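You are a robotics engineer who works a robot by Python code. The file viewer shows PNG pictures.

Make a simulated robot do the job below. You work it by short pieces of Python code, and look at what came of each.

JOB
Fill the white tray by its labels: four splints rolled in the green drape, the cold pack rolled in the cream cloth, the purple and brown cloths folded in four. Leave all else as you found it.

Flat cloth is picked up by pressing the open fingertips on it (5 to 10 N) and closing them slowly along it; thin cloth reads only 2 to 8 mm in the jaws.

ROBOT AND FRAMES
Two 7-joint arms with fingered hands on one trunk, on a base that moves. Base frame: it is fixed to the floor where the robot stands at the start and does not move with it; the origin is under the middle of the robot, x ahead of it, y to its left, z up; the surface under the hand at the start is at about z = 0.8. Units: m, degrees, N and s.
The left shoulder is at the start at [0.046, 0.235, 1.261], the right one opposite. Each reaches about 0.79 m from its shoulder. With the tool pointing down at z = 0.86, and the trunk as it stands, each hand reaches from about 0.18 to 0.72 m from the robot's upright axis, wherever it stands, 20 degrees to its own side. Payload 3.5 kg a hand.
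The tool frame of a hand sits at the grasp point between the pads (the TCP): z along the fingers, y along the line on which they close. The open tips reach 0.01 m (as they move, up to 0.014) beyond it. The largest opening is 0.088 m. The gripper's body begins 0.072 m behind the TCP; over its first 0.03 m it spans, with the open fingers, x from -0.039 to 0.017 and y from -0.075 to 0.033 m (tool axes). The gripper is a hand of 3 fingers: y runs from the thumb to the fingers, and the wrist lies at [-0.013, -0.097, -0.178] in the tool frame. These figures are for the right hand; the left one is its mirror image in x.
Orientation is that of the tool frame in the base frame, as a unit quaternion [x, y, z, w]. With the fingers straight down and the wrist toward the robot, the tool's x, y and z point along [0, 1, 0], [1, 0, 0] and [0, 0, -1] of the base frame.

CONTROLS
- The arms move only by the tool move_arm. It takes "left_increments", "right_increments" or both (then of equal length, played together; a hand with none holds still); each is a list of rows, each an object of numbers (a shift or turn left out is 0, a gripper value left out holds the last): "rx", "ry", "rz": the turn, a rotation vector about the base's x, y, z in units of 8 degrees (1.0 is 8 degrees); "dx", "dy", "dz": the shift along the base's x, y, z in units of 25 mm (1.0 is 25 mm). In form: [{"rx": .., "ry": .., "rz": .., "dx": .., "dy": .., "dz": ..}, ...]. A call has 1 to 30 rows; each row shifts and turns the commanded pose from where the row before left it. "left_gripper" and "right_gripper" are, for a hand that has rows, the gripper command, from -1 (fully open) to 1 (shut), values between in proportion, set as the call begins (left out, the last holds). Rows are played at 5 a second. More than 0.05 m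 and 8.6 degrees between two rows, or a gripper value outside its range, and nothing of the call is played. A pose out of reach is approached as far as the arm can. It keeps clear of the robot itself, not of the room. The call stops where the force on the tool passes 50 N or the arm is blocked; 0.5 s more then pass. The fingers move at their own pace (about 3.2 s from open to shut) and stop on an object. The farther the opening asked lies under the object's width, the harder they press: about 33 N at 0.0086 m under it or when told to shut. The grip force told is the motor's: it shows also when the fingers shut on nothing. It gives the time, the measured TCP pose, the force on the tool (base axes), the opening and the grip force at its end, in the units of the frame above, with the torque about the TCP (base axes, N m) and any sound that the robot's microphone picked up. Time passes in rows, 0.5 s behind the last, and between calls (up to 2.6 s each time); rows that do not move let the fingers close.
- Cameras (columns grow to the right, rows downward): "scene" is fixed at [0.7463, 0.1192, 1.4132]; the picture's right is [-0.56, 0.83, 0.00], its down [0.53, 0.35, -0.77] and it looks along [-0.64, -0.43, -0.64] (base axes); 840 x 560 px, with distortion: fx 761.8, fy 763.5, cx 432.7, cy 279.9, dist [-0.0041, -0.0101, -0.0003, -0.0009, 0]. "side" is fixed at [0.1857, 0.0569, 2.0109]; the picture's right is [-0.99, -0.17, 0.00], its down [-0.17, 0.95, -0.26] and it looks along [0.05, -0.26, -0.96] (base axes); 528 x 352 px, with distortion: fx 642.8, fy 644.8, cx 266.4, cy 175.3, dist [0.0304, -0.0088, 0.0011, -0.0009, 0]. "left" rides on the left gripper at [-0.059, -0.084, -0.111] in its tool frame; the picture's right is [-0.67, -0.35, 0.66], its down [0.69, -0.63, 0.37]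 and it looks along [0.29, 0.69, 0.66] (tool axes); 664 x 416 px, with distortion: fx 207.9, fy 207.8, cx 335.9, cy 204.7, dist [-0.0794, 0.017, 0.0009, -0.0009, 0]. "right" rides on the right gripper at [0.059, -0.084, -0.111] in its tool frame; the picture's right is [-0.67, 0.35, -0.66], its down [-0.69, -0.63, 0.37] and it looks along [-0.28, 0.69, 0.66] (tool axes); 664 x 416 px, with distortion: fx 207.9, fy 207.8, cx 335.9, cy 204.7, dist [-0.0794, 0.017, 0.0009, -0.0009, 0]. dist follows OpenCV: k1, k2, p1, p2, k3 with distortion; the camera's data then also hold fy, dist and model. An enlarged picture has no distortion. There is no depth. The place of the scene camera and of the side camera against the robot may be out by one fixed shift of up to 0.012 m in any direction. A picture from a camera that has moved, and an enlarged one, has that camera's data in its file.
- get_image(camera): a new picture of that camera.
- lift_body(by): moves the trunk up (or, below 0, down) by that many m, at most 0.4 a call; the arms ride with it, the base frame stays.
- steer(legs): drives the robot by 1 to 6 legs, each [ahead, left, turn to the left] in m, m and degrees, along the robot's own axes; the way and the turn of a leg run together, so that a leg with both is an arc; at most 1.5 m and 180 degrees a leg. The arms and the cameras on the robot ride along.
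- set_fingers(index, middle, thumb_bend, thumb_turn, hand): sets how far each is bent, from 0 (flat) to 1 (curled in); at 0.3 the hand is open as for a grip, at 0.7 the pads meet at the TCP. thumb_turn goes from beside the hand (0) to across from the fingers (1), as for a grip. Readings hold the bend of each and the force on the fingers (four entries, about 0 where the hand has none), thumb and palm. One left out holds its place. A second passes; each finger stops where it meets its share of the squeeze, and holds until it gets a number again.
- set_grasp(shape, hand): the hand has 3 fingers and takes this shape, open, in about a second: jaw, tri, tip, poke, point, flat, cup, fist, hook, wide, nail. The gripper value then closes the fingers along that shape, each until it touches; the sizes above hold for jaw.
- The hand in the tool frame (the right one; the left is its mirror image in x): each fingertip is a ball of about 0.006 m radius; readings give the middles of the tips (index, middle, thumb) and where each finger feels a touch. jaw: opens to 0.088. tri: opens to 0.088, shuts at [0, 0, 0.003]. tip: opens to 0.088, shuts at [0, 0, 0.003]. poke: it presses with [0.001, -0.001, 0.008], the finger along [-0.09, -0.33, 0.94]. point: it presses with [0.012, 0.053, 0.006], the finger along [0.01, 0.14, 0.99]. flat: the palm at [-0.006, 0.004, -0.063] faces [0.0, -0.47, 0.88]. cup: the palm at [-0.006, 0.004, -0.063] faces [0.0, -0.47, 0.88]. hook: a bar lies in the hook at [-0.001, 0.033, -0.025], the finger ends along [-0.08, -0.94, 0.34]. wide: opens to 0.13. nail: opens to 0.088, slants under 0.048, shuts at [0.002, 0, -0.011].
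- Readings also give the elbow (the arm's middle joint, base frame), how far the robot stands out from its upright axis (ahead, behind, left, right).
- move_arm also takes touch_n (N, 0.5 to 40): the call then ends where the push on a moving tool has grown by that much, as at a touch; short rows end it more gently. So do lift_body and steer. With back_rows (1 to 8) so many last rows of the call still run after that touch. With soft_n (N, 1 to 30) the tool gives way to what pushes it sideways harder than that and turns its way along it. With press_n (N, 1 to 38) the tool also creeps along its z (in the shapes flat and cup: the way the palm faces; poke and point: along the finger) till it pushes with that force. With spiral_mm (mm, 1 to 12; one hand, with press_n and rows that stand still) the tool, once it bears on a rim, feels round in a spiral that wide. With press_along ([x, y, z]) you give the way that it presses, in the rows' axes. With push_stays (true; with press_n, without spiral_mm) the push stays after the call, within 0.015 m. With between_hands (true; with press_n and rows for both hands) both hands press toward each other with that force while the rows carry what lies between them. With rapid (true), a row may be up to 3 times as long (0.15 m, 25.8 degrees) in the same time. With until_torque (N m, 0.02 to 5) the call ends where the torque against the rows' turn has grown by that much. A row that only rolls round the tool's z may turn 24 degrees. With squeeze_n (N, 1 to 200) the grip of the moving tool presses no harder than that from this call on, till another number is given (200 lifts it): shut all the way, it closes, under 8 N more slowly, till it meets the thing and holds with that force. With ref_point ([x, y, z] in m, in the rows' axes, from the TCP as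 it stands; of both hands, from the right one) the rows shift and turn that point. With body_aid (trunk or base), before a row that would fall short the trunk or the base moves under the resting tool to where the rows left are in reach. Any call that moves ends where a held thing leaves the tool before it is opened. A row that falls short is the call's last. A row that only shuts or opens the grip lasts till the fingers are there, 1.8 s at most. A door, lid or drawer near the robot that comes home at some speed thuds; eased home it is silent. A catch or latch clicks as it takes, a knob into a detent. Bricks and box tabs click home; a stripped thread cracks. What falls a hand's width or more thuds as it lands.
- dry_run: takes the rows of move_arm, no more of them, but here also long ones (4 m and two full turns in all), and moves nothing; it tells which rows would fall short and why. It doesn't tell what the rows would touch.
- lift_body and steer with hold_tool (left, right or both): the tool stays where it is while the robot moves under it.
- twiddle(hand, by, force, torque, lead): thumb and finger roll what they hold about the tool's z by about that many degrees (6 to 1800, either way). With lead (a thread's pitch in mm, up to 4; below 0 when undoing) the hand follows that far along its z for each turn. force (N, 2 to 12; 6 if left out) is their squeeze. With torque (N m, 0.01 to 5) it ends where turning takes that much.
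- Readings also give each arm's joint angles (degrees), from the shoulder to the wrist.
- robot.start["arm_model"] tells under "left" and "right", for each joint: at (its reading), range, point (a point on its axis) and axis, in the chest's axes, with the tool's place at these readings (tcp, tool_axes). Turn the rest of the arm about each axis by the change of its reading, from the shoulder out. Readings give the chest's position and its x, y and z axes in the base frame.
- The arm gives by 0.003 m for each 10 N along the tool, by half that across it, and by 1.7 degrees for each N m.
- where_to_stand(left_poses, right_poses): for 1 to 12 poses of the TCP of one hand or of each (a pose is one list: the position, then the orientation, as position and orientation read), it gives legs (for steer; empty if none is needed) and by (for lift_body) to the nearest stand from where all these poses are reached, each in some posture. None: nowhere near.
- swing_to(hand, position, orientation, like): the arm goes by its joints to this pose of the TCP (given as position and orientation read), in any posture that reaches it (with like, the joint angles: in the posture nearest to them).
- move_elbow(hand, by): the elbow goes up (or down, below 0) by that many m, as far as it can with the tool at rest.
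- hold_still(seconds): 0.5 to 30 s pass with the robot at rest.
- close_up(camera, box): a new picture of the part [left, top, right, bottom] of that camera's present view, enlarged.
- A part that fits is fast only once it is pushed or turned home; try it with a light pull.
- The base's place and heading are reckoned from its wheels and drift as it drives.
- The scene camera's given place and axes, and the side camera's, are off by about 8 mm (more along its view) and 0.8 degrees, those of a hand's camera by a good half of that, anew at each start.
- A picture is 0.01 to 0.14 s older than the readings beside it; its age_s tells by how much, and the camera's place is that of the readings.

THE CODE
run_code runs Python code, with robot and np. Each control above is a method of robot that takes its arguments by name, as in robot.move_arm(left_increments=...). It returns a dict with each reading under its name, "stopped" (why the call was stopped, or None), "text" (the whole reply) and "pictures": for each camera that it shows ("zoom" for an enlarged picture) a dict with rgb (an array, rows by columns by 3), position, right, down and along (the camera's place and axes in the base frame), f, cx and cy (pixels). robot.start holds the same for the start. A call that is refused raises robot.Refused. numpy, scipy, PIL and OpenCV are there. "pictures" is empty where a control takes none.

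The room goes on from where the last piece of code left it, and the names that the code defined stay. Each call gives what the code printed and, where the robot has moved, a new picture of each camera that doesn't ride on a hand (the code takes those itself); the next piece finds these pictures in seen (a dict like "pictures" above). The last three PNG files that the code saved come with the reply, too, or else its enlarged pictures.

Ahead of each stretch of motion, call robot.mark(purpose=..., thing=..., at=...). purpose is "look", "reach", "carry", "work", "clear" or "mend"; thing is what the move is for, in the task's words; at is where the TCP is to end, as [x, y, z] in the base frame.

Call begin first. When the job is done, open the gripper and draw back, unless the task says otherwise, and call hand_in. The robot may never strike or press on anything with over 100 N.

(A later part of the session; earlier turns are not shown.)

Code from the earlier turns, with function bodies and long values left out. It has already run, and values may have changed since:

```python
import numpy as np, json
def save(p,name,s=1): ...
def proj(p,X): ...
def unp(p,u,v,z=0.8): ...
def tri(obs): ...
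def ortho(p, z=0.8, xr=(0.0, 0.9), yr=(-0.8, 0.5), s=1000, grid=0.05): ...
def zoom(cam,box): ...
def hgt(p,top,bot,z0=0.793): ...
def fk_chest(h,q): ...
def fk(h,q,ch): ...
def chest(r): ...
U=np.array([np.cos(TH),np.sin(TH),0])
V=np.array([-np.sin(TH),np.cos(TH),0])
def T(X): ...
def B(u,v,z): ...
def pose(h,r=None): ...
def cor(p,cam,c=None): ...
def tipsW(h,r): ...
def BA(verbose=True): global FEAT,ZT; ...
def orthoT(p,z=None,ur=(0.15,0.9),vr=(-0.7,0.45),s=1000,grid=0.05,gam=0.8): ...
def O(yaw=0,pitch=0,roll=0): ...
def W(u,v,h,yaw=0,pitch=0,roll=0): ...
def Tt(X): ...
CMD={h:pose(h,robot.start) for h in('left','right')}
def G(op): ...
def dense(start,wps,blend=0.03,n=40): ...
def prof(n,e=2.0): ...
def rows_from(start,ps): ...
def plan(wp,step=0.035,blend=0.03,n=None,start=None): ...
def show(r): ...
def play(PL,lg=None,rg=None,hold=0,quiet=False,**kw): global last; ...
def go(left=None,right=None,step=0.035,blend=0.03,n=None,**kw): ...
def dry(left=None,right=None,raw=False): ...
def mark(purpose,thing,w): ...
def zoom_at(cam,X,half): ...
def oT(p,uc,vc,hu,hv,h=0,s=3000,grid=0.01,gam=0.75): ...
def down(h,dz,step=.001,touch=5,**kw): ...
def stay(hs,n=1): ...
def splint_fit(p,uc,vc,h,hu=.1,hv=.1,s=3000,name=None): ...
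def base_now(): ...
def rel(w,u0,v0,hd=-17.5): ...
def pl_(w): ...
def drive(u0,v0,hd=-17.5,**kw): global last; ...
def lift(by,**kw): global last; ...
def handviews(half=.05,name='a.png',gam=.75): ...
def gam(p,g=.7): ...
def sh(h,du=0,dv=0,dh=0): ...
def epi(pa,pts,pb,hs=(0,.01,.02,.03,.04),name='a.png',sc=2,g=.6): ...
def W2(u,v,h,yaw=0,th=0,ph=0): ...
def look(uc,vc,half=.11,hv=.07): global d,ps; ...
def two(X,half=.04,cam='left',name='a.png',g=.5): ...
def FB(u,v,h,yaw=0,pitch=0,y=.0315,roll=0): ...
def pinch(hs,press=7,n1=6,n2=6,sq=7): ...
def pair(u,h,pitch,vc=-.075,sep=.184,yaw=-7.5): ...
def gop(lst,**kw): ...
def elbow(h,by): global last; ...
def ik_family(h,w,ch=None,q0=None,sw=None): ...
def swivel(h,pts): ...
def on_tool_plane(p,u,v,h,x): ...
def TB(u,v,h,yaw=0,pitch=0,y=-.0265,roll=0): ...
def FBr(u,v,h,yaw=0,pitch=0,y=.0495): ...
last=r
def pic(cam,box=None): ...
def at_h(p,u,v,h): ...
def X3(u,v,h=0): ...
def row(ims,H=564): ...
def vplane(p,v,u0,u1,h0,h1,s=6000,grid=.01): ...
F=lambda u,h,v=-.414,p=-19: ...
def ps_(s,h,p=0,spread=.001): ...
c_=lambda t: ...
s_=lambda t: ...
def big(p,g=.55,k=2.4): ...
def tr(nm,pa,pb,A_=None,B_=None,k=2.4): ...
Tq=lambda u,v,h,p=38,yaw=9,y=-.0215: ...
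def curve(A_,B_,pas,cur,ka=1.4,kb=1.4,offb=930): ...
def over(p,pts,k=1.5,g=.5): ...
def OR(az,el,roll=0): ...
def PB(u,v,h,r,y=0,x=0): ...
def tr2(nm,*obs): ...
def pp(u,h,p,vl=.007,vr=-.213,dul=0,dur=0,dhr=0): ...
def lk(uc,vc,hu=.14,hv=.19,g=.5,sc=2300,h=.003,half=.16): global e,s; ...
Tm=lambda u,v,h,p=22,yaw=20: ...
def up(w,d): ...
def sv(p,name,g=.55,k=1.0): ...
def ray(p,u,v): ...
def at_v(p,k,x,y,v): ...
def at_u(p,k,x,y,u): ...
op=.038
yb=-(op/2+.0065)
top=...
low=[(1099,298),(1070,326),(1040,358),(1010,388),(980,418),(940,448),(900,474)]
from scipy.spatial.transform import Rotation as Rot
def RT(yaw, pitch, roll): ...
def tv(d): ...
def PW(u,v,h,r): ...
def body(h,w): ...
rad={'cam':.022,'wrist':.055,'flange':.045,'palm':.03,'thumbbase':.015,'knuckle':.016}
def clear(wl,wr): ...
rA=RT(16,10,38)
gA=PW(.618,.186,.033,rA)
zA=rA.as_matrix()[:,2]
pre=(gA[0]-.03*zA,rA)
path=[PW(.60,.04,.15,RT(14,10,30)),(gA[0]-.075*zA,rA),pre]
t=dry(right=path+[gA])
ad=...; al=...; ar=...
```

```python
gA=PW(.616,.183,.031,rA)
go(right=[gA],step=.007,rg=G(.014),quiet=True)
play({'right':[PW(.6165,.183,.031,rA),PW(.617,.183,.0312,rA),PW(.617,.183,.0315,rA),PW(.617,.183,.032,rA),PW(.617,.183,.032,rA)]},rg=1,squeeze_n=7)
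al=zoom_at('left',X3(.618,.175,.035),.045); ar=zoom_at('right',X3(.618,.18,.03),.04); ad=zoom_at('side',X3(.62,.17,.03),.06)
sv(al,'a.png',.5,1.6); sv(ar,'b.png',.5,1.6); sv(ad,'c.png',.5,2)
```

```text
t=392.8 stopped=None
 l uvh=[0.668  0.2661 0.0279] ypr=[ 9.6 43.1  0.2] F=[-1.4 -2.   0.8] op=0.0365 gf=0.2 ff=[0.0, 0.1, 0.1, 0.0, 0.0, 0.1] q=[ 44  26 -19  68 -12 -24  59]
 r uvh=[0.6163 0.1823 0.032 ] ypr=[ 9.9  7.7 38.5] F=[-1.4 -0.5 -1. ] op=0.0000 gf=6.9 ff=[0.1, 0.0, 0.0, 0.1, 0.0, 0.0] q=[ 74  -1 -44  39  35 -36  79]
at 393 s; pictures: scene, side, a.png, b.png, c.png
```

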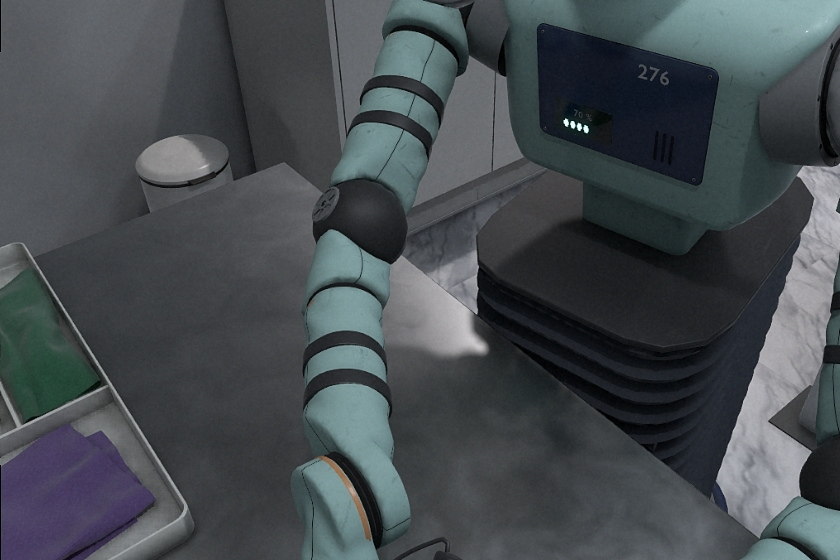

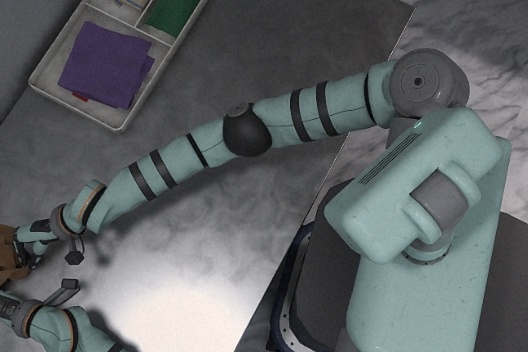

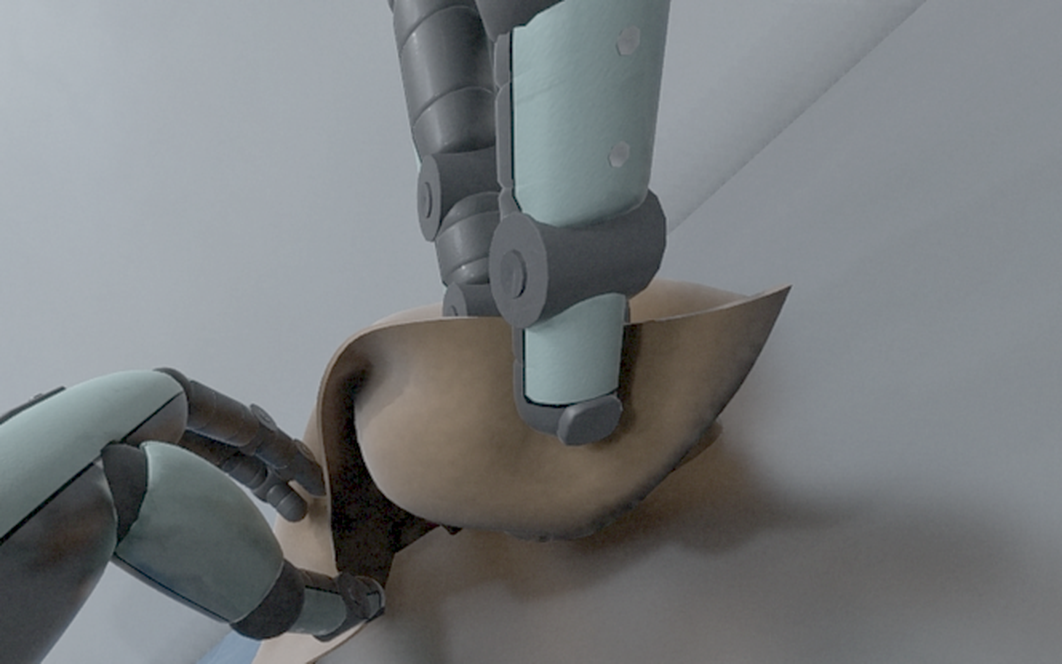

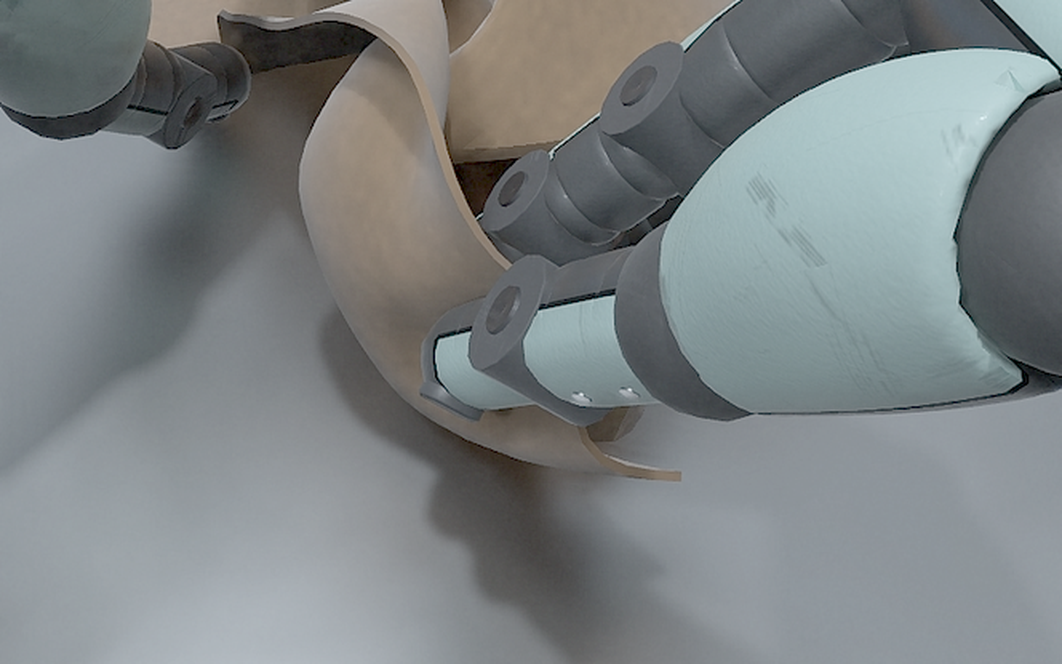

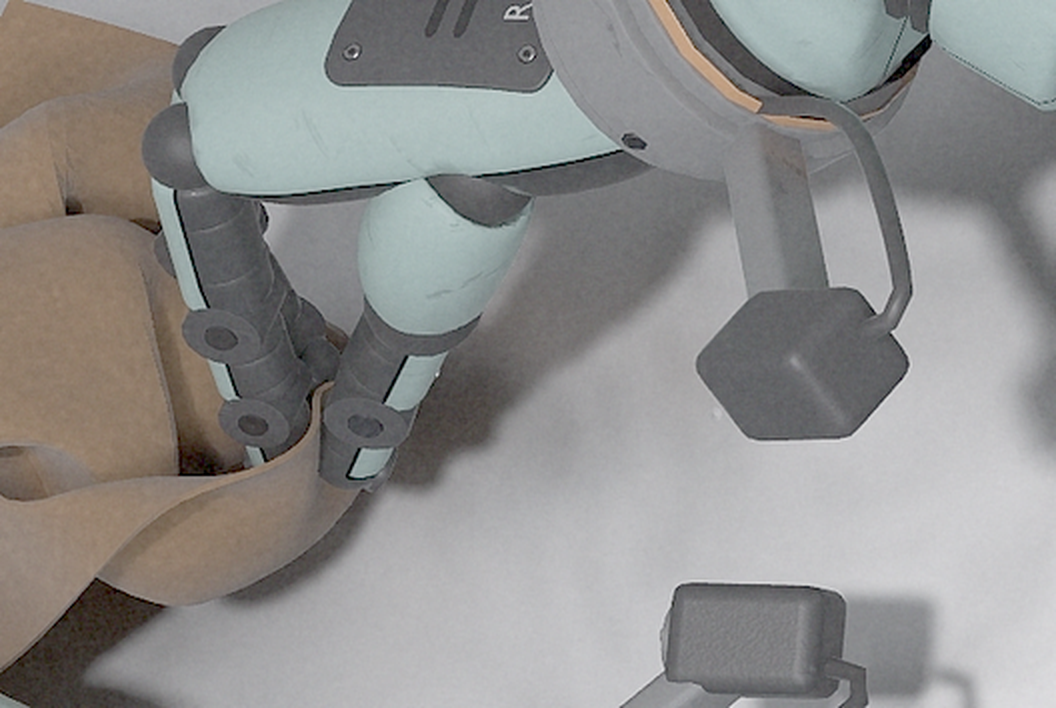

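```python
mark('work','brown cloth',PW(.585,.04,.05,RT(8,12,15)))
op2=.018; yb2=-(op2/2+.0065)
L1=FB(.657,.262,.013,10,43,yb2)
go(left=[L1],right=[PW(.610,.160,.045,RT(15,10,34)),PW(.598,.105,.048,RT(12,11,25))],step=.012,blend=.012,lg=G(op2))
al=zoom_at('left',X3(.65,.25,.02),.07); ar=zoom_at('right',X3(.64,.23,.02),.09); ad=zoom_at('side',X3(.63,.17,.03),.1)
sv(al,'a.png',.5,1.6); sv(ar,'b.png',.5,1.6); sv(ad,'c.png',.5,2)
```

```text
t=395.9 stopped=None
 l uvh=[0.6659 0.2632 0.0259] ypr=[10.  43.1  0.2] F=[-1.6 -1.   1.4] op=0.0103 gf=1.0 ff=[0.1, 0.1, 0.0, 0.0, 0.0, 0.1] q=[ 43  25 -18  68 -13 -25  59]
 r uvh=[0.598  0.1051 0.0482] ypr=[ 7.3 10.4 25.3] F=[-1.   0.2  0.5] op=0.0000 gf=7.4 ff=[0.0, 0.0, 0.0, 0.1, 0.0, 0.0] q=[ 64   9 -43  72  30 -68  92]
at 396 s; pictures: scene, side, a.png, b.png, c.png
```

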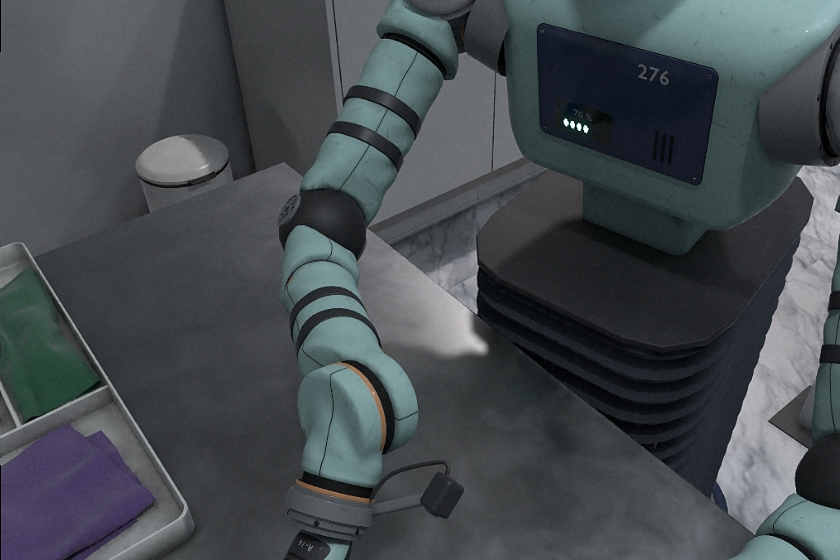

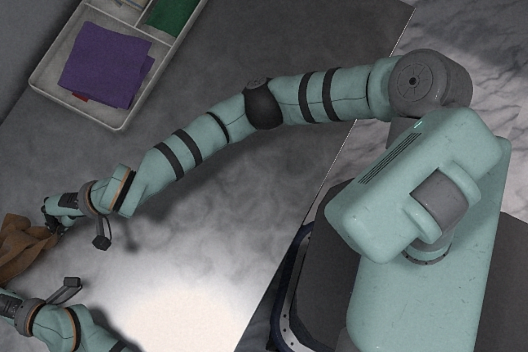

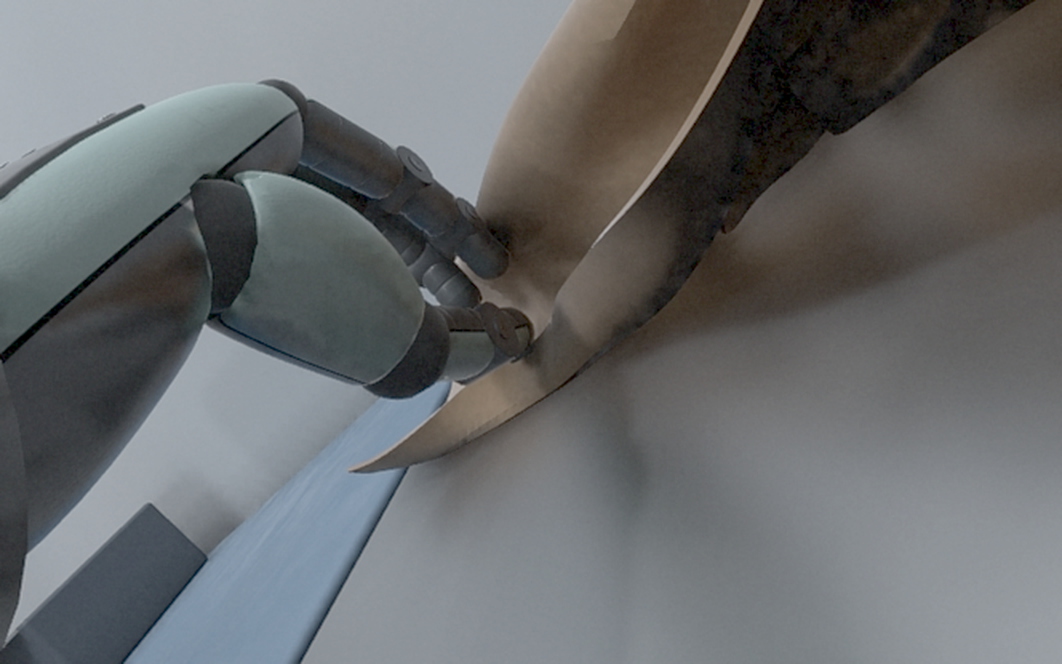

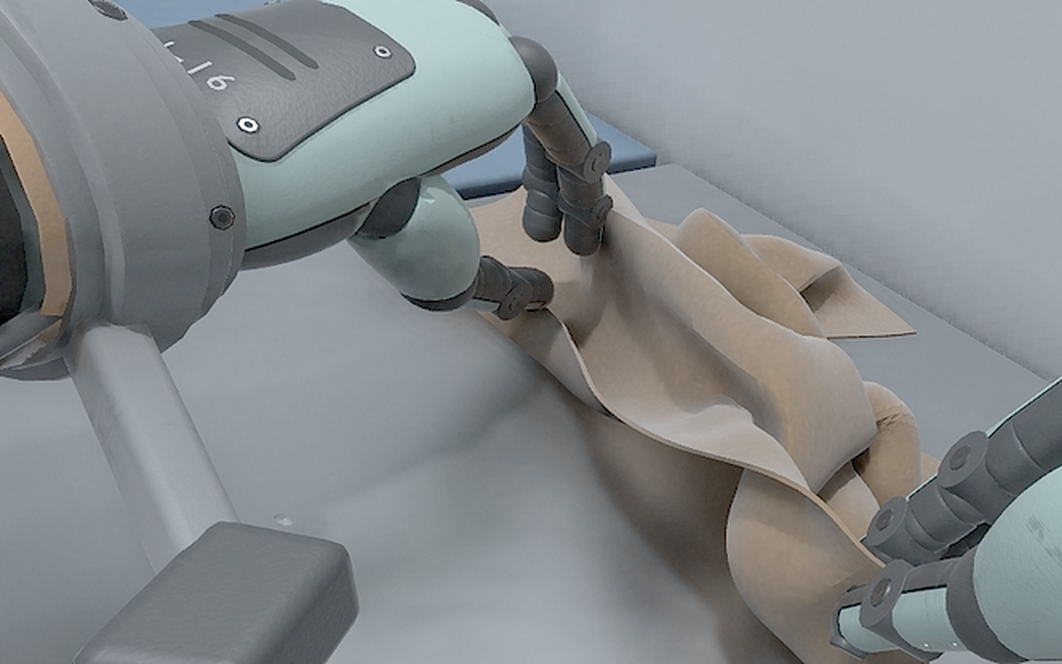

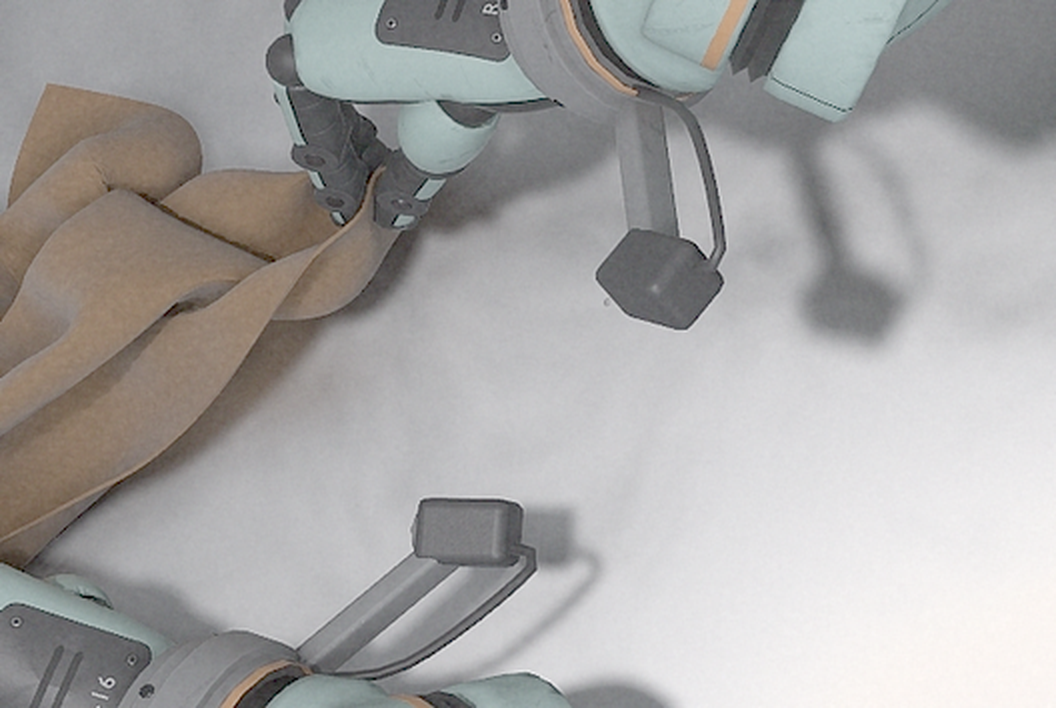

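```python
al0=al
mark('mend','brown cloth',FB(.60,.295,.012,10,43,yb))
go(left=[FB(.63,.265,.022,10,43,yb),FB(.595,.295,.012,10,43,yb)],step=.015,blend=.012,lg=G(op))
print(Tt(np.array(last['left_elbow'])))
al=zoom_at('left',X3(.65,.28,.015),.06); ar=zoom_at('right',X3(.65,.28,.015),.07)
sv(al,'a.png',.5,1.6); sv(ar,'b.png',.5,1.6)
```

```text
t=397.8 stopped=None
 l uvh=[0.6113 0.2977 0.0319] ypr=[10.  43.1  0.2] F=[ 0.2 -0.9  0.4] op=0.0373 gf=0.1 ff=[0.0, 0.0, 0.0, 0.0, 0.1, 0.1] q=[ 34  34 -19  83  -6 -29  61]
 r uvh=[0.5983 0.1055 0.0481] ypr=[ 7.3 10.4 25.3] F=[-1.   0.1  0.6] op=0.0000 gf=6.7 ff=[0.0, 0.0, 0.0, 0.1, 0.0, 0.1] q=[ 64   9 -43  71  30 -69  92]
[0.13104693 0.30454606 0.0939    ]
at 398 s; pictures: scene, side, a.png, b.png
```

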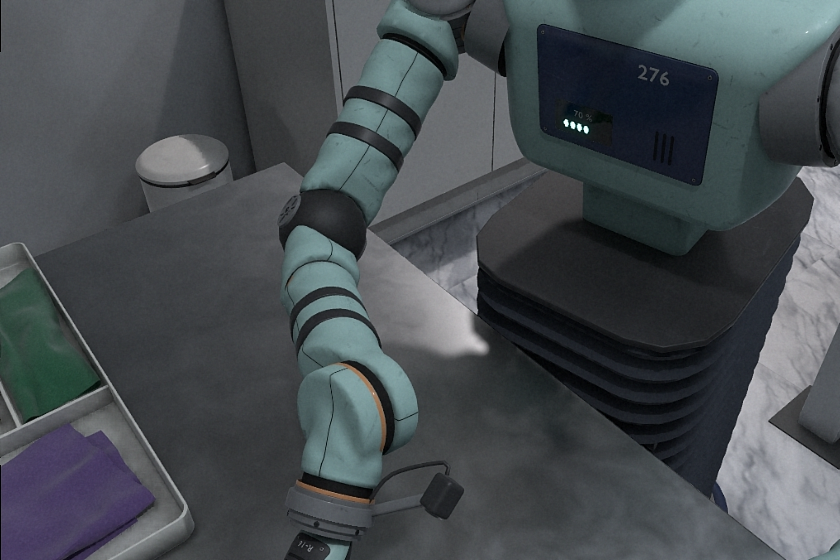

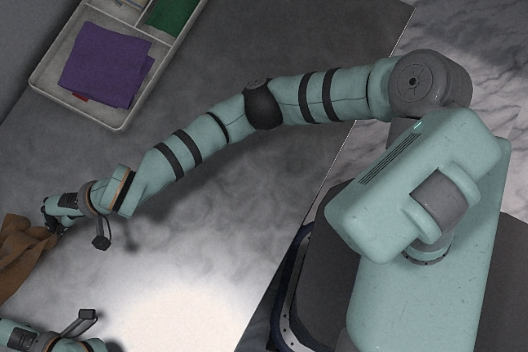

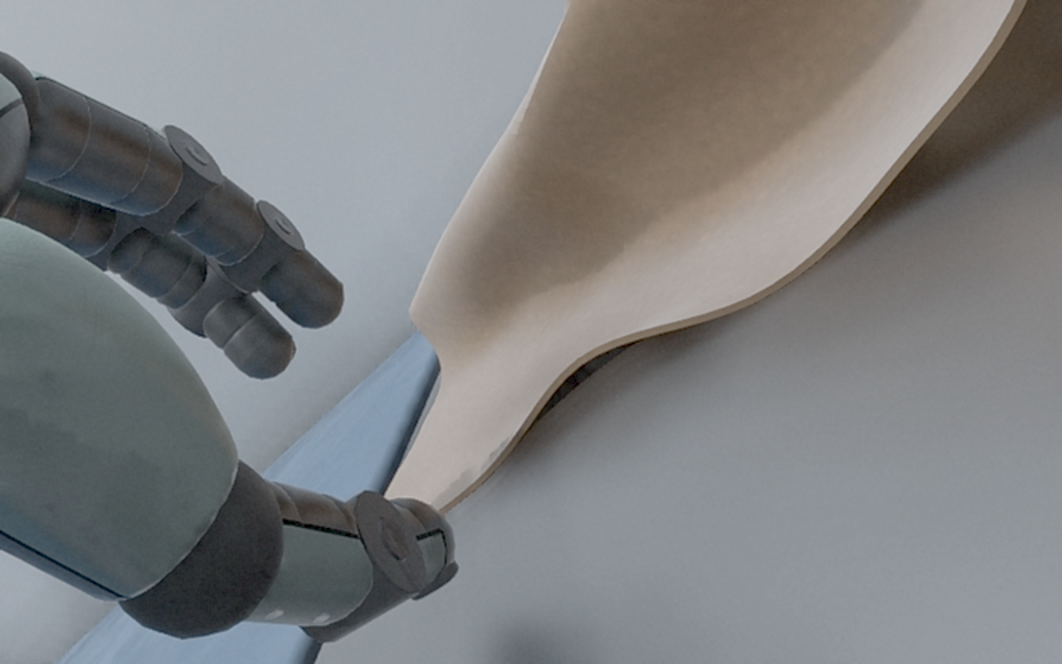

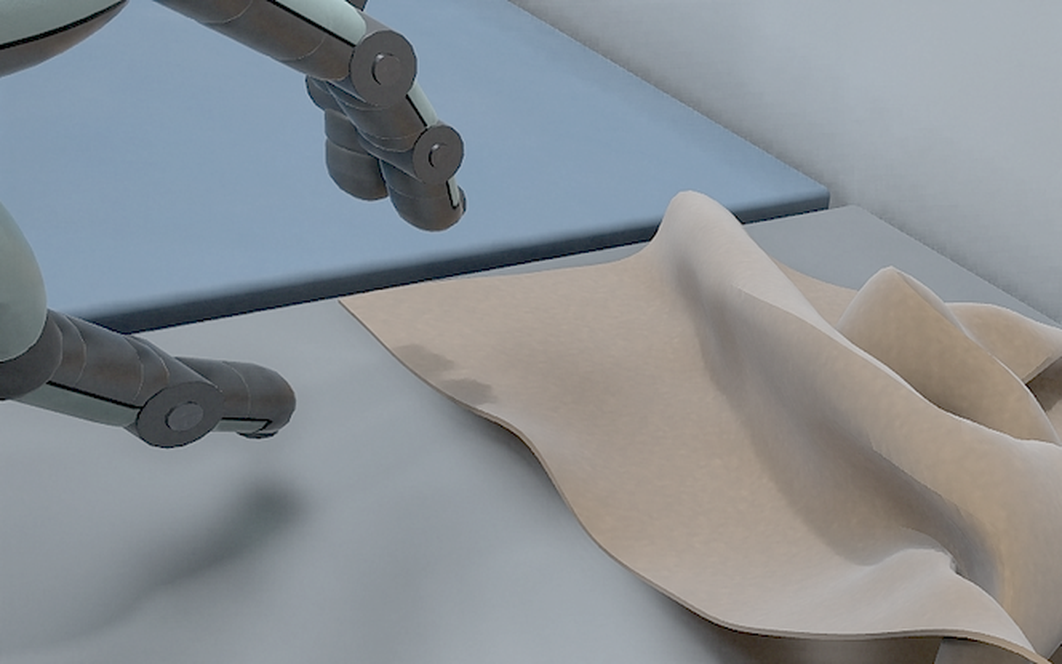

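```python
print([tv(c).round(2) for c in OR(100,20).as_matrix().T],[tv(c).round(2) for c in OR(-100,20).as_matrix().T])
rR=RT(15,26,12)
Rp=[PW(.585,.085,.12,RT(12,15,20)),PW(.525,.0,.29,rR)]
Lp=[W(.56,.275,.065,0,35),PW(.51,.21,.11,RT(-12,22,-25))]
t=dry(left=Lp,right=Rp)
if 'every row' in t['text']:
    mark('work','brown cloth',PW(.525,.0,.43,rR))
    go(left=Lp,right=Rp,step=.028,blend=.03,quiet=True)
    lift(.14)
    print(Tt(np.array(last['left_elbow'])),Tt(np.array(last['right_elbow'])))
    Xc=X3(.525,.0,.24)
    ps=zoom_at('scene',Xc,.24); pd=zoom_at('side',Xc,.2); pl=pic('left')
    sv(ps,'a.png',.55,1.3); sv(pd,'b.png',.55,2); sv(pl,'c.png',.55,2)
```

```text
[array([-0.06,  0.34,  0.94]), array([ 0.98,  0.17, -0.  ]), array([-0.16,  0.93, -0.34])] [array([-0.06, -0.34,  0.94]), array([-0.98,  0.17, -0.  ]), array([-0.16, -0.93, -0.34])]
every row is in reach
left fingertips at the last pose, as now bent (base frame): [[0.568, 0.035, 0.919], [0.574, 0.046, 0.913], [0.525, 0.056, 0.901]]
right fingertips at the last pose, as now bent (base frame): [[0.504, -0.15, 1.09], [0.502, -0.164, 1.086], [0.496, -0.154, 1.086]]
t=402.9 stopped=None
 l uvh=[0.5109 0.2105 0.2488] ypr=[ -2.1  19.8 -26.9] F=[-0.8 -2.   3.3] op=0.0375 gf=0.0 ff=[0.1, 0.1, 0.0, 0.1, 0.0, 0.1] q=[ 47  64 -48  94  88 -28  29]
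 r uvh=[5.267e-01 4.000e-04 4.290e-01] ypr=[ 9.2 25.7 13.2] F=[-1.4 -0.1  0.3] op=0.0000 gf=6.9 ff=[0.0, 0.1, 0.0, 0.0, 0.0, 0.2] q=[  55  -12   -7  106   22 -114   62]
[-0.0611, -0.1005, 1.2633] [[0.9944, -0.0975, -0.0402], [0.0975, 0.9952, -0.0016], [0.0402, -0.0023, 0.9992]] [-0.339, 0.116] [0.208, 0.348, 1.189] [0.201, -0.259, 1.097]
[0.09672751 0.39344031 0.3879    ] [ 0.27257991 -0.18757082  0.2959    ]
at 403 s; pictures: scene, side, a.png, b.png, c.png
```

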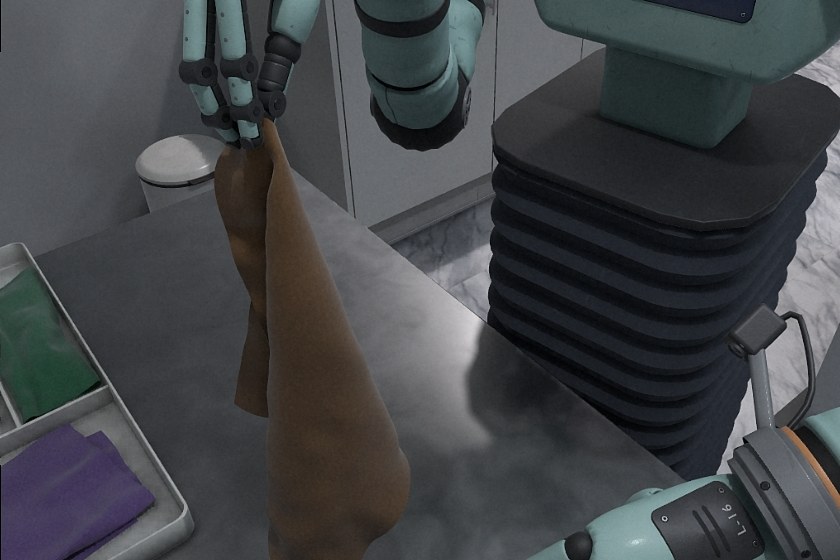

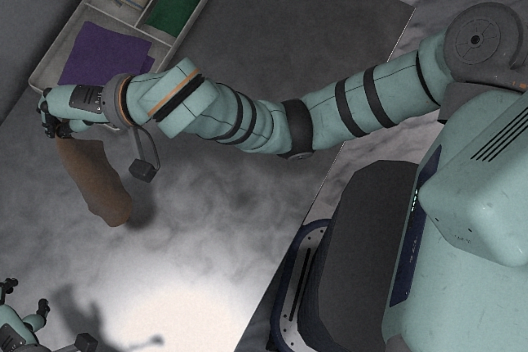

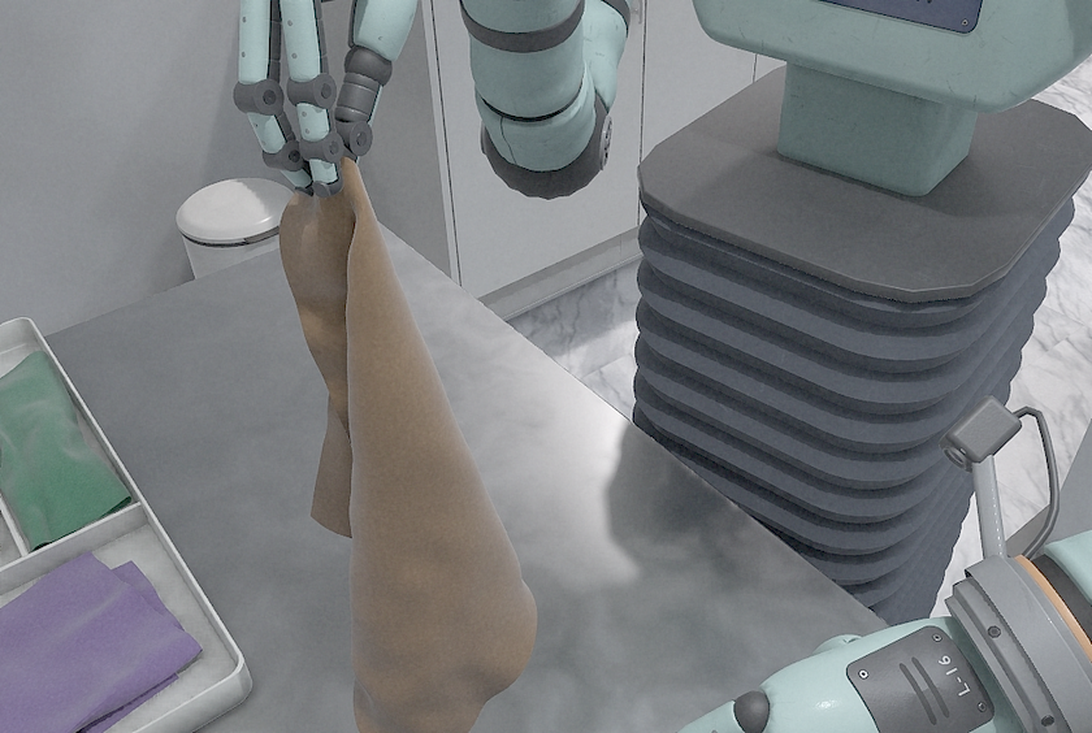

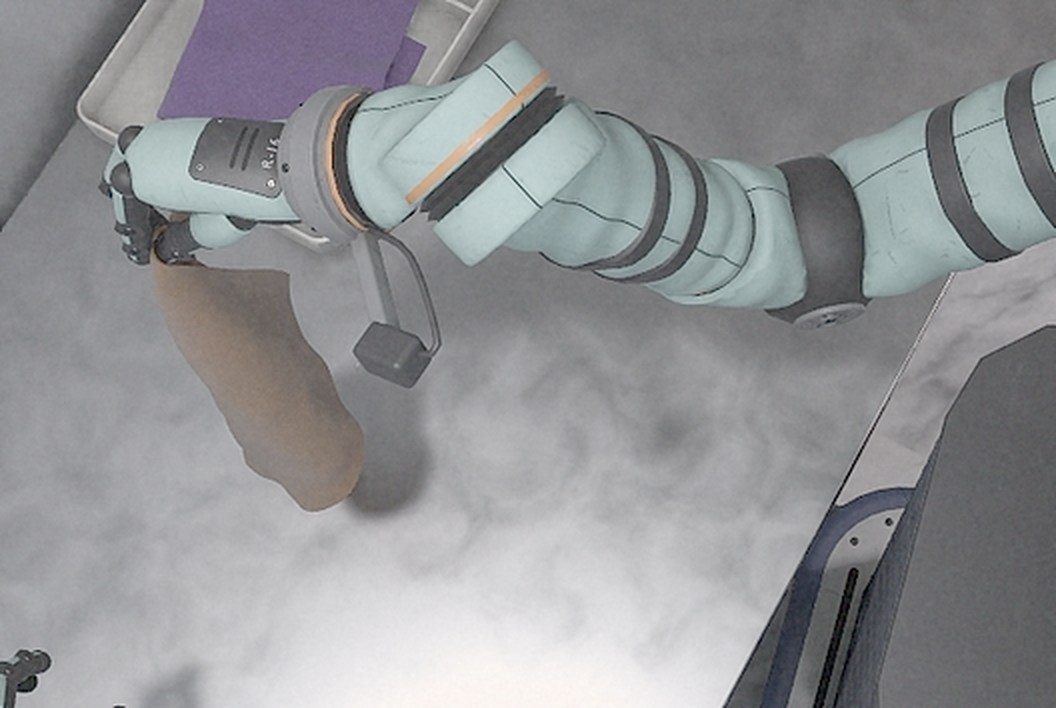

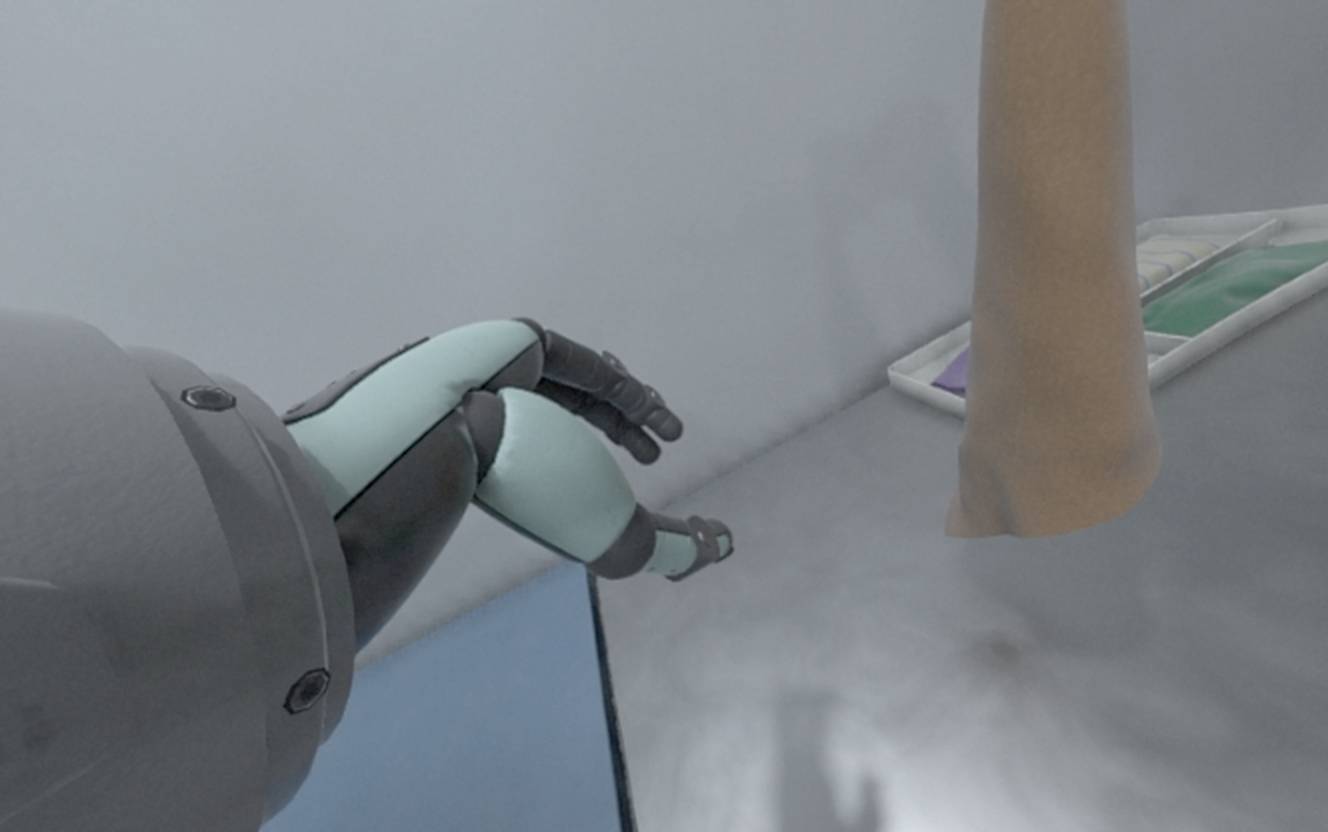

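```python
pr=zoom_at('right',X3(.52,.01,.25),.12); sv(pr,'a.png',.5,1.6)
ps2=pic('scene',[130,250,530,517]); sv(ps2,'b.png',.45,1.3)
pl2=zoom_at('left',X3(.52,.02,.17),.12); sv(pl2,'c.png',.5,1.6)
```

```text
at 407 s; pictures: a.png, b.png, c.png
```

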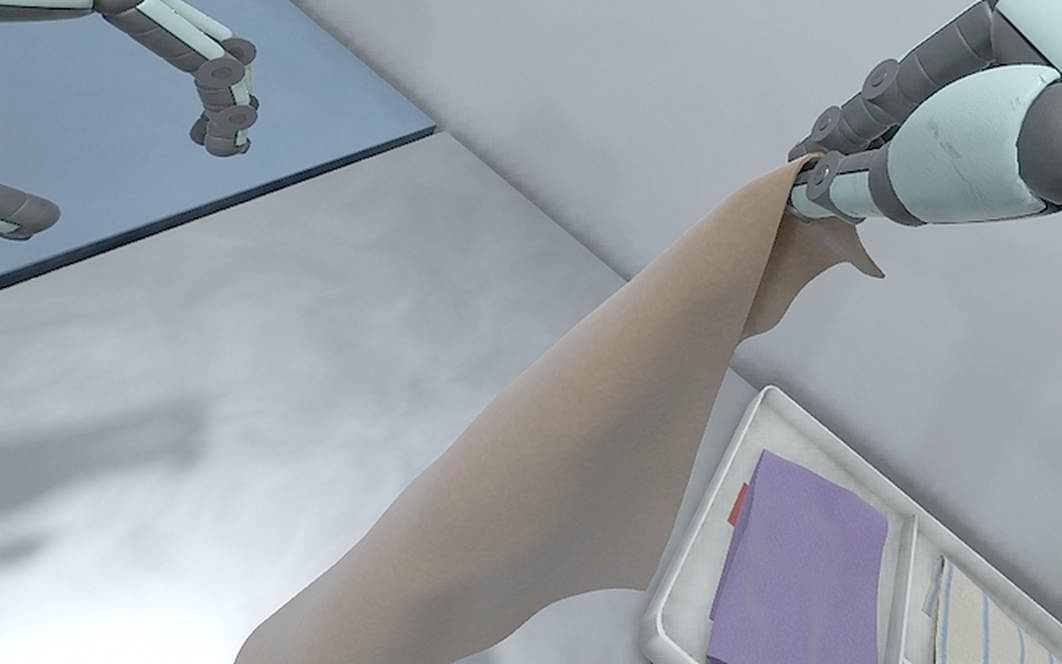

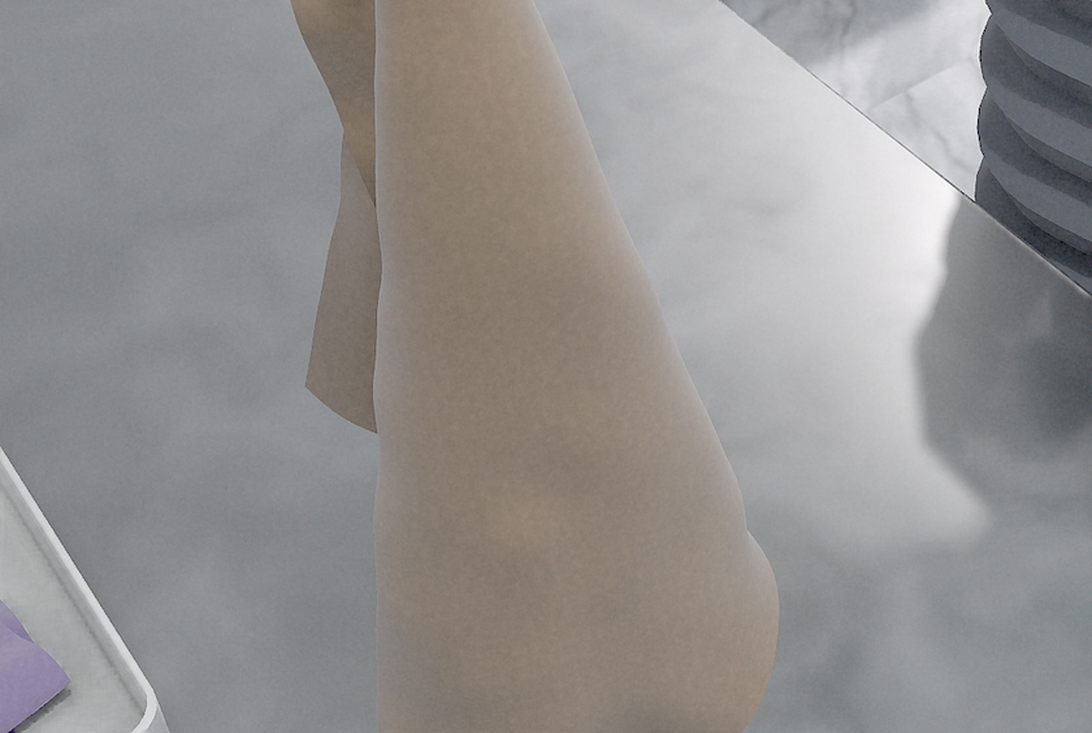

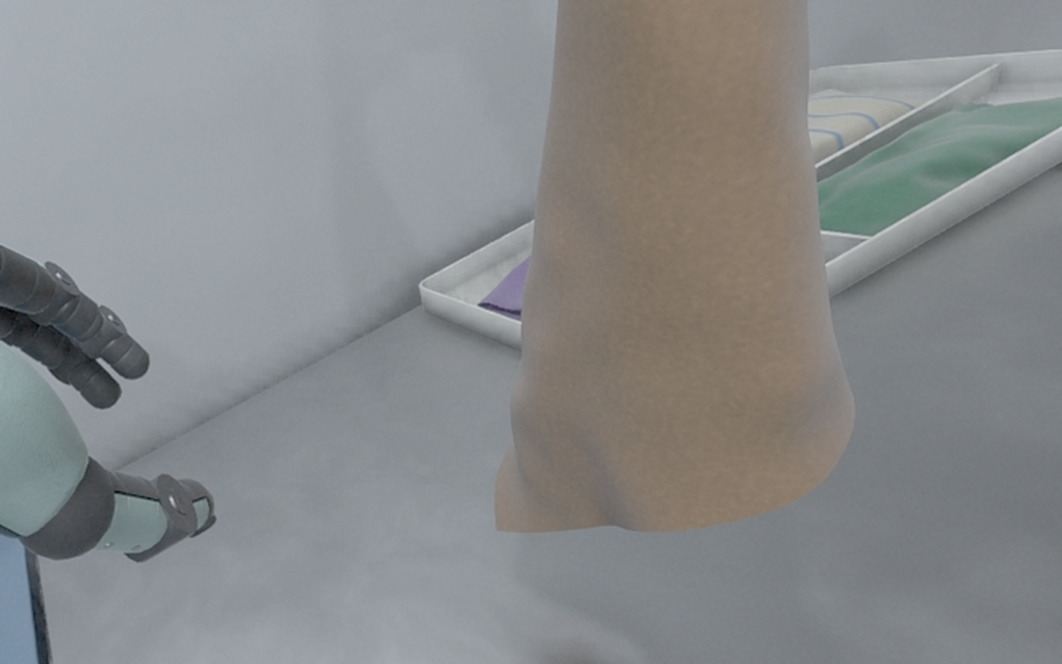

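```python
tr2('D',(pr,1.6,648,590),(pd,2,290,271))
print('edge AD'); curve(pd,pr,[(290,271),(250,268),(200,266),(170,263)],[(648,590),(670,530),(700,440),(725,375),(750,305),(775,235),(795,180)],2,1.6,0)
print('low edge'); curve(pr,pd,[(648,590),(600,589),(560,600),(530,622),(490,647),(455,662)],[(290,271),(291,305),(305,340),(325,365),(338,398),(360,425),(363,460),(352,492),(318,512)],1.6,2,0)
prf=pic('right'); sv(prf,'a.png',.5,2)
tr2('C?',(pl2,1.6,497,530),(pd,2,305,510))
print('B ray',[at_v(ps2,1.3,305,387,v).round(3) for v in (0,-.02,-.04,-.06,-.08)])
pd3=zoom_at('side',X3(.51,.0,.15),.09); sv(pd3,'b.png',.5,2)
```

```text
D [ 0.595  -0.0794  0.0879] [0.0059 0.0059]
edge AD
(290, 271) [665. 543.] [ 0.5519 -0.0545  0.2084] [0. 0.]
(250, 268) [694. 459.] [ 0.5485 -0.0353  0.2706] [0. 0.]
(200, 266) [745. 320.] [ 0.5335 -0.01    0.3632] [0. 0.]
(170, 263) [774. 239.] [5.319e-01 4.000e-04 3.981e-01] [0. 0.]
low edge
(648, 590) [290. 271.] [ 0.595  -0.0794  0.0879] [0.0059 0.0059]
(600, 589) [291. 296.] [ 0.6531 -0.0857 -0.0831] [0.0002 0.0002]
(560, 600) [304. 336.] [ 0.5977 -0.0518  0.0014] [0.0002 0.0002]
(530, 622) [320. 358.] [ 0.5678 -0.0392  0.0345] [0. 0.]
(490, 647) [333. 386.] [ 0.5548 -0.0289  0.0185] [0. 0.]
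(455, 662) [343. 404.] [ 0.5197 -0.0131  0.0902] [0.0001 0.0001]
C? [0.5287 0.0654 0.0657] [0.0181 0.0181]
B ray [array([0.569, 0.   , 0.259]), array([ 0.563, -0.02 ,  0.237]), array([ 0.557, -0.04 ,  0.216]), array([ 0.55 , -0.06 ,  0.195]), array([ 0.544, -0.08 ,  0.173])]
at 409 s; pictures: a.png, b.png
```

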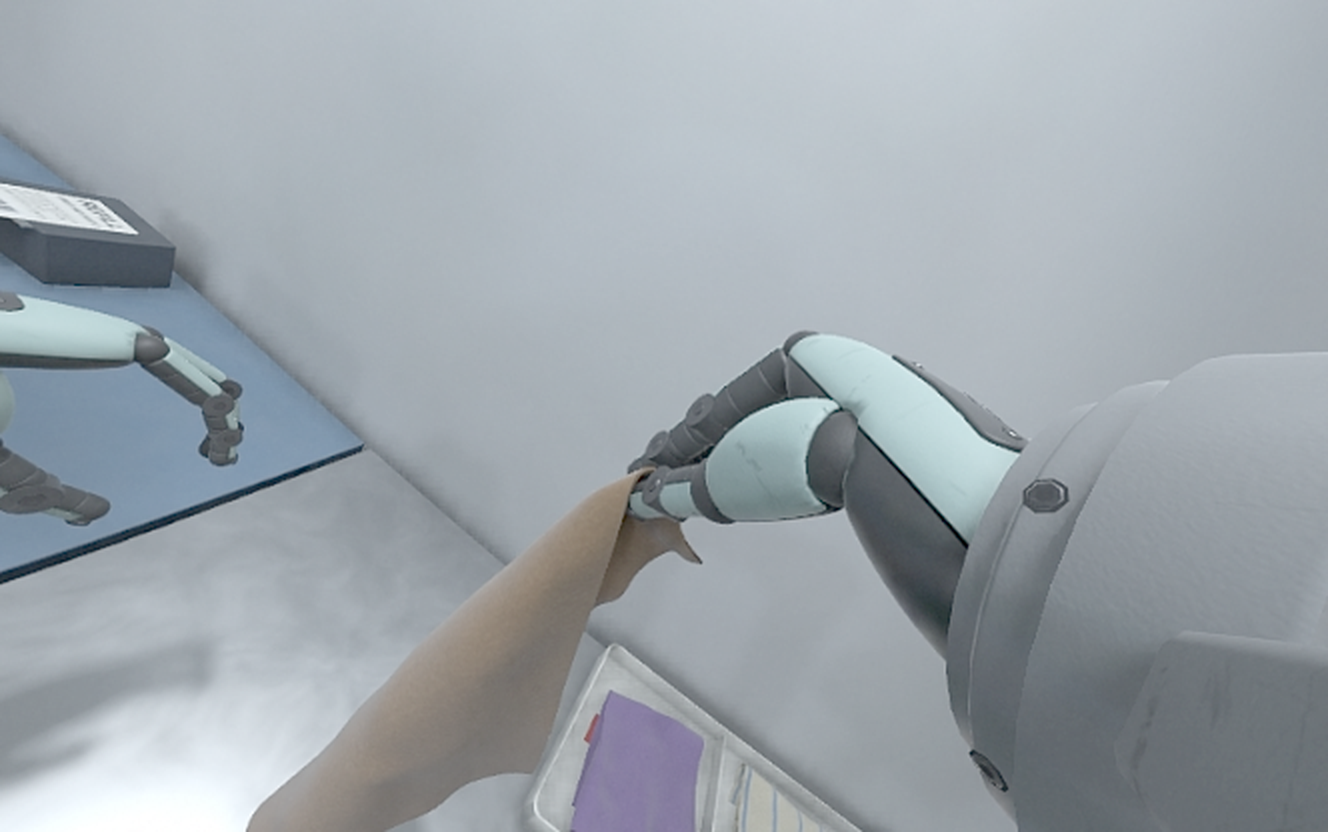

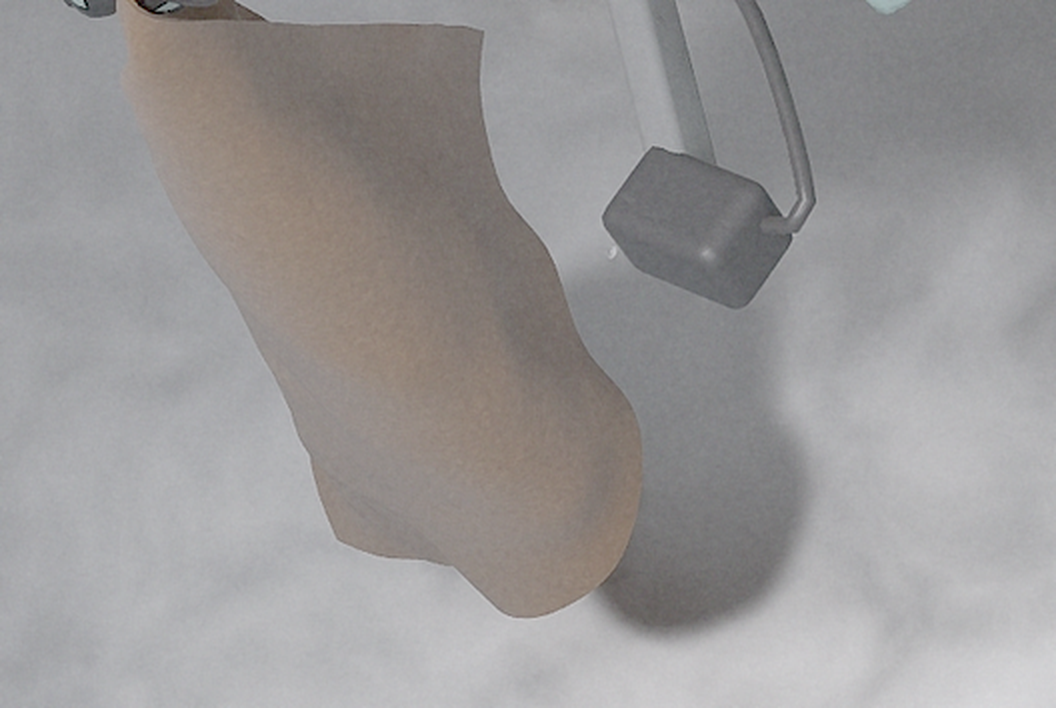

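```python
tr2('D',(ps2,1.3,305,387),(pd3,2,483,31))
tr2('C?',(pl2,1.6,497,530),(pd3,2,338,540))
am=robot.start['arm_model']
print({h:[j['range'] for j in (am[h]['joints'] if isinstance(am[h],dict) and 'joints' in am[h] else am[h])] for h in ('left','right')} if True else am)
```

```text
D [ 0.55   -0.0611  0.1935] [0.0001 0.0001]
C? [0.5647 0.0578 0.0373] [0.0019 0.0019]
Traceback (most recent call last):
  File "code195", line 4, in <module>
    print({h:[j['range'] for j in (am[h]['joints'] if isinstance(am[h],dict) and 'joints' in am[h] else am[h])] for h in ('left','right')} if True else am)
              ~^^^^^^^^^
TypeError: string indices must be integers, not 'str'
at 409 s; pictures: none, as the robot has not moved
```

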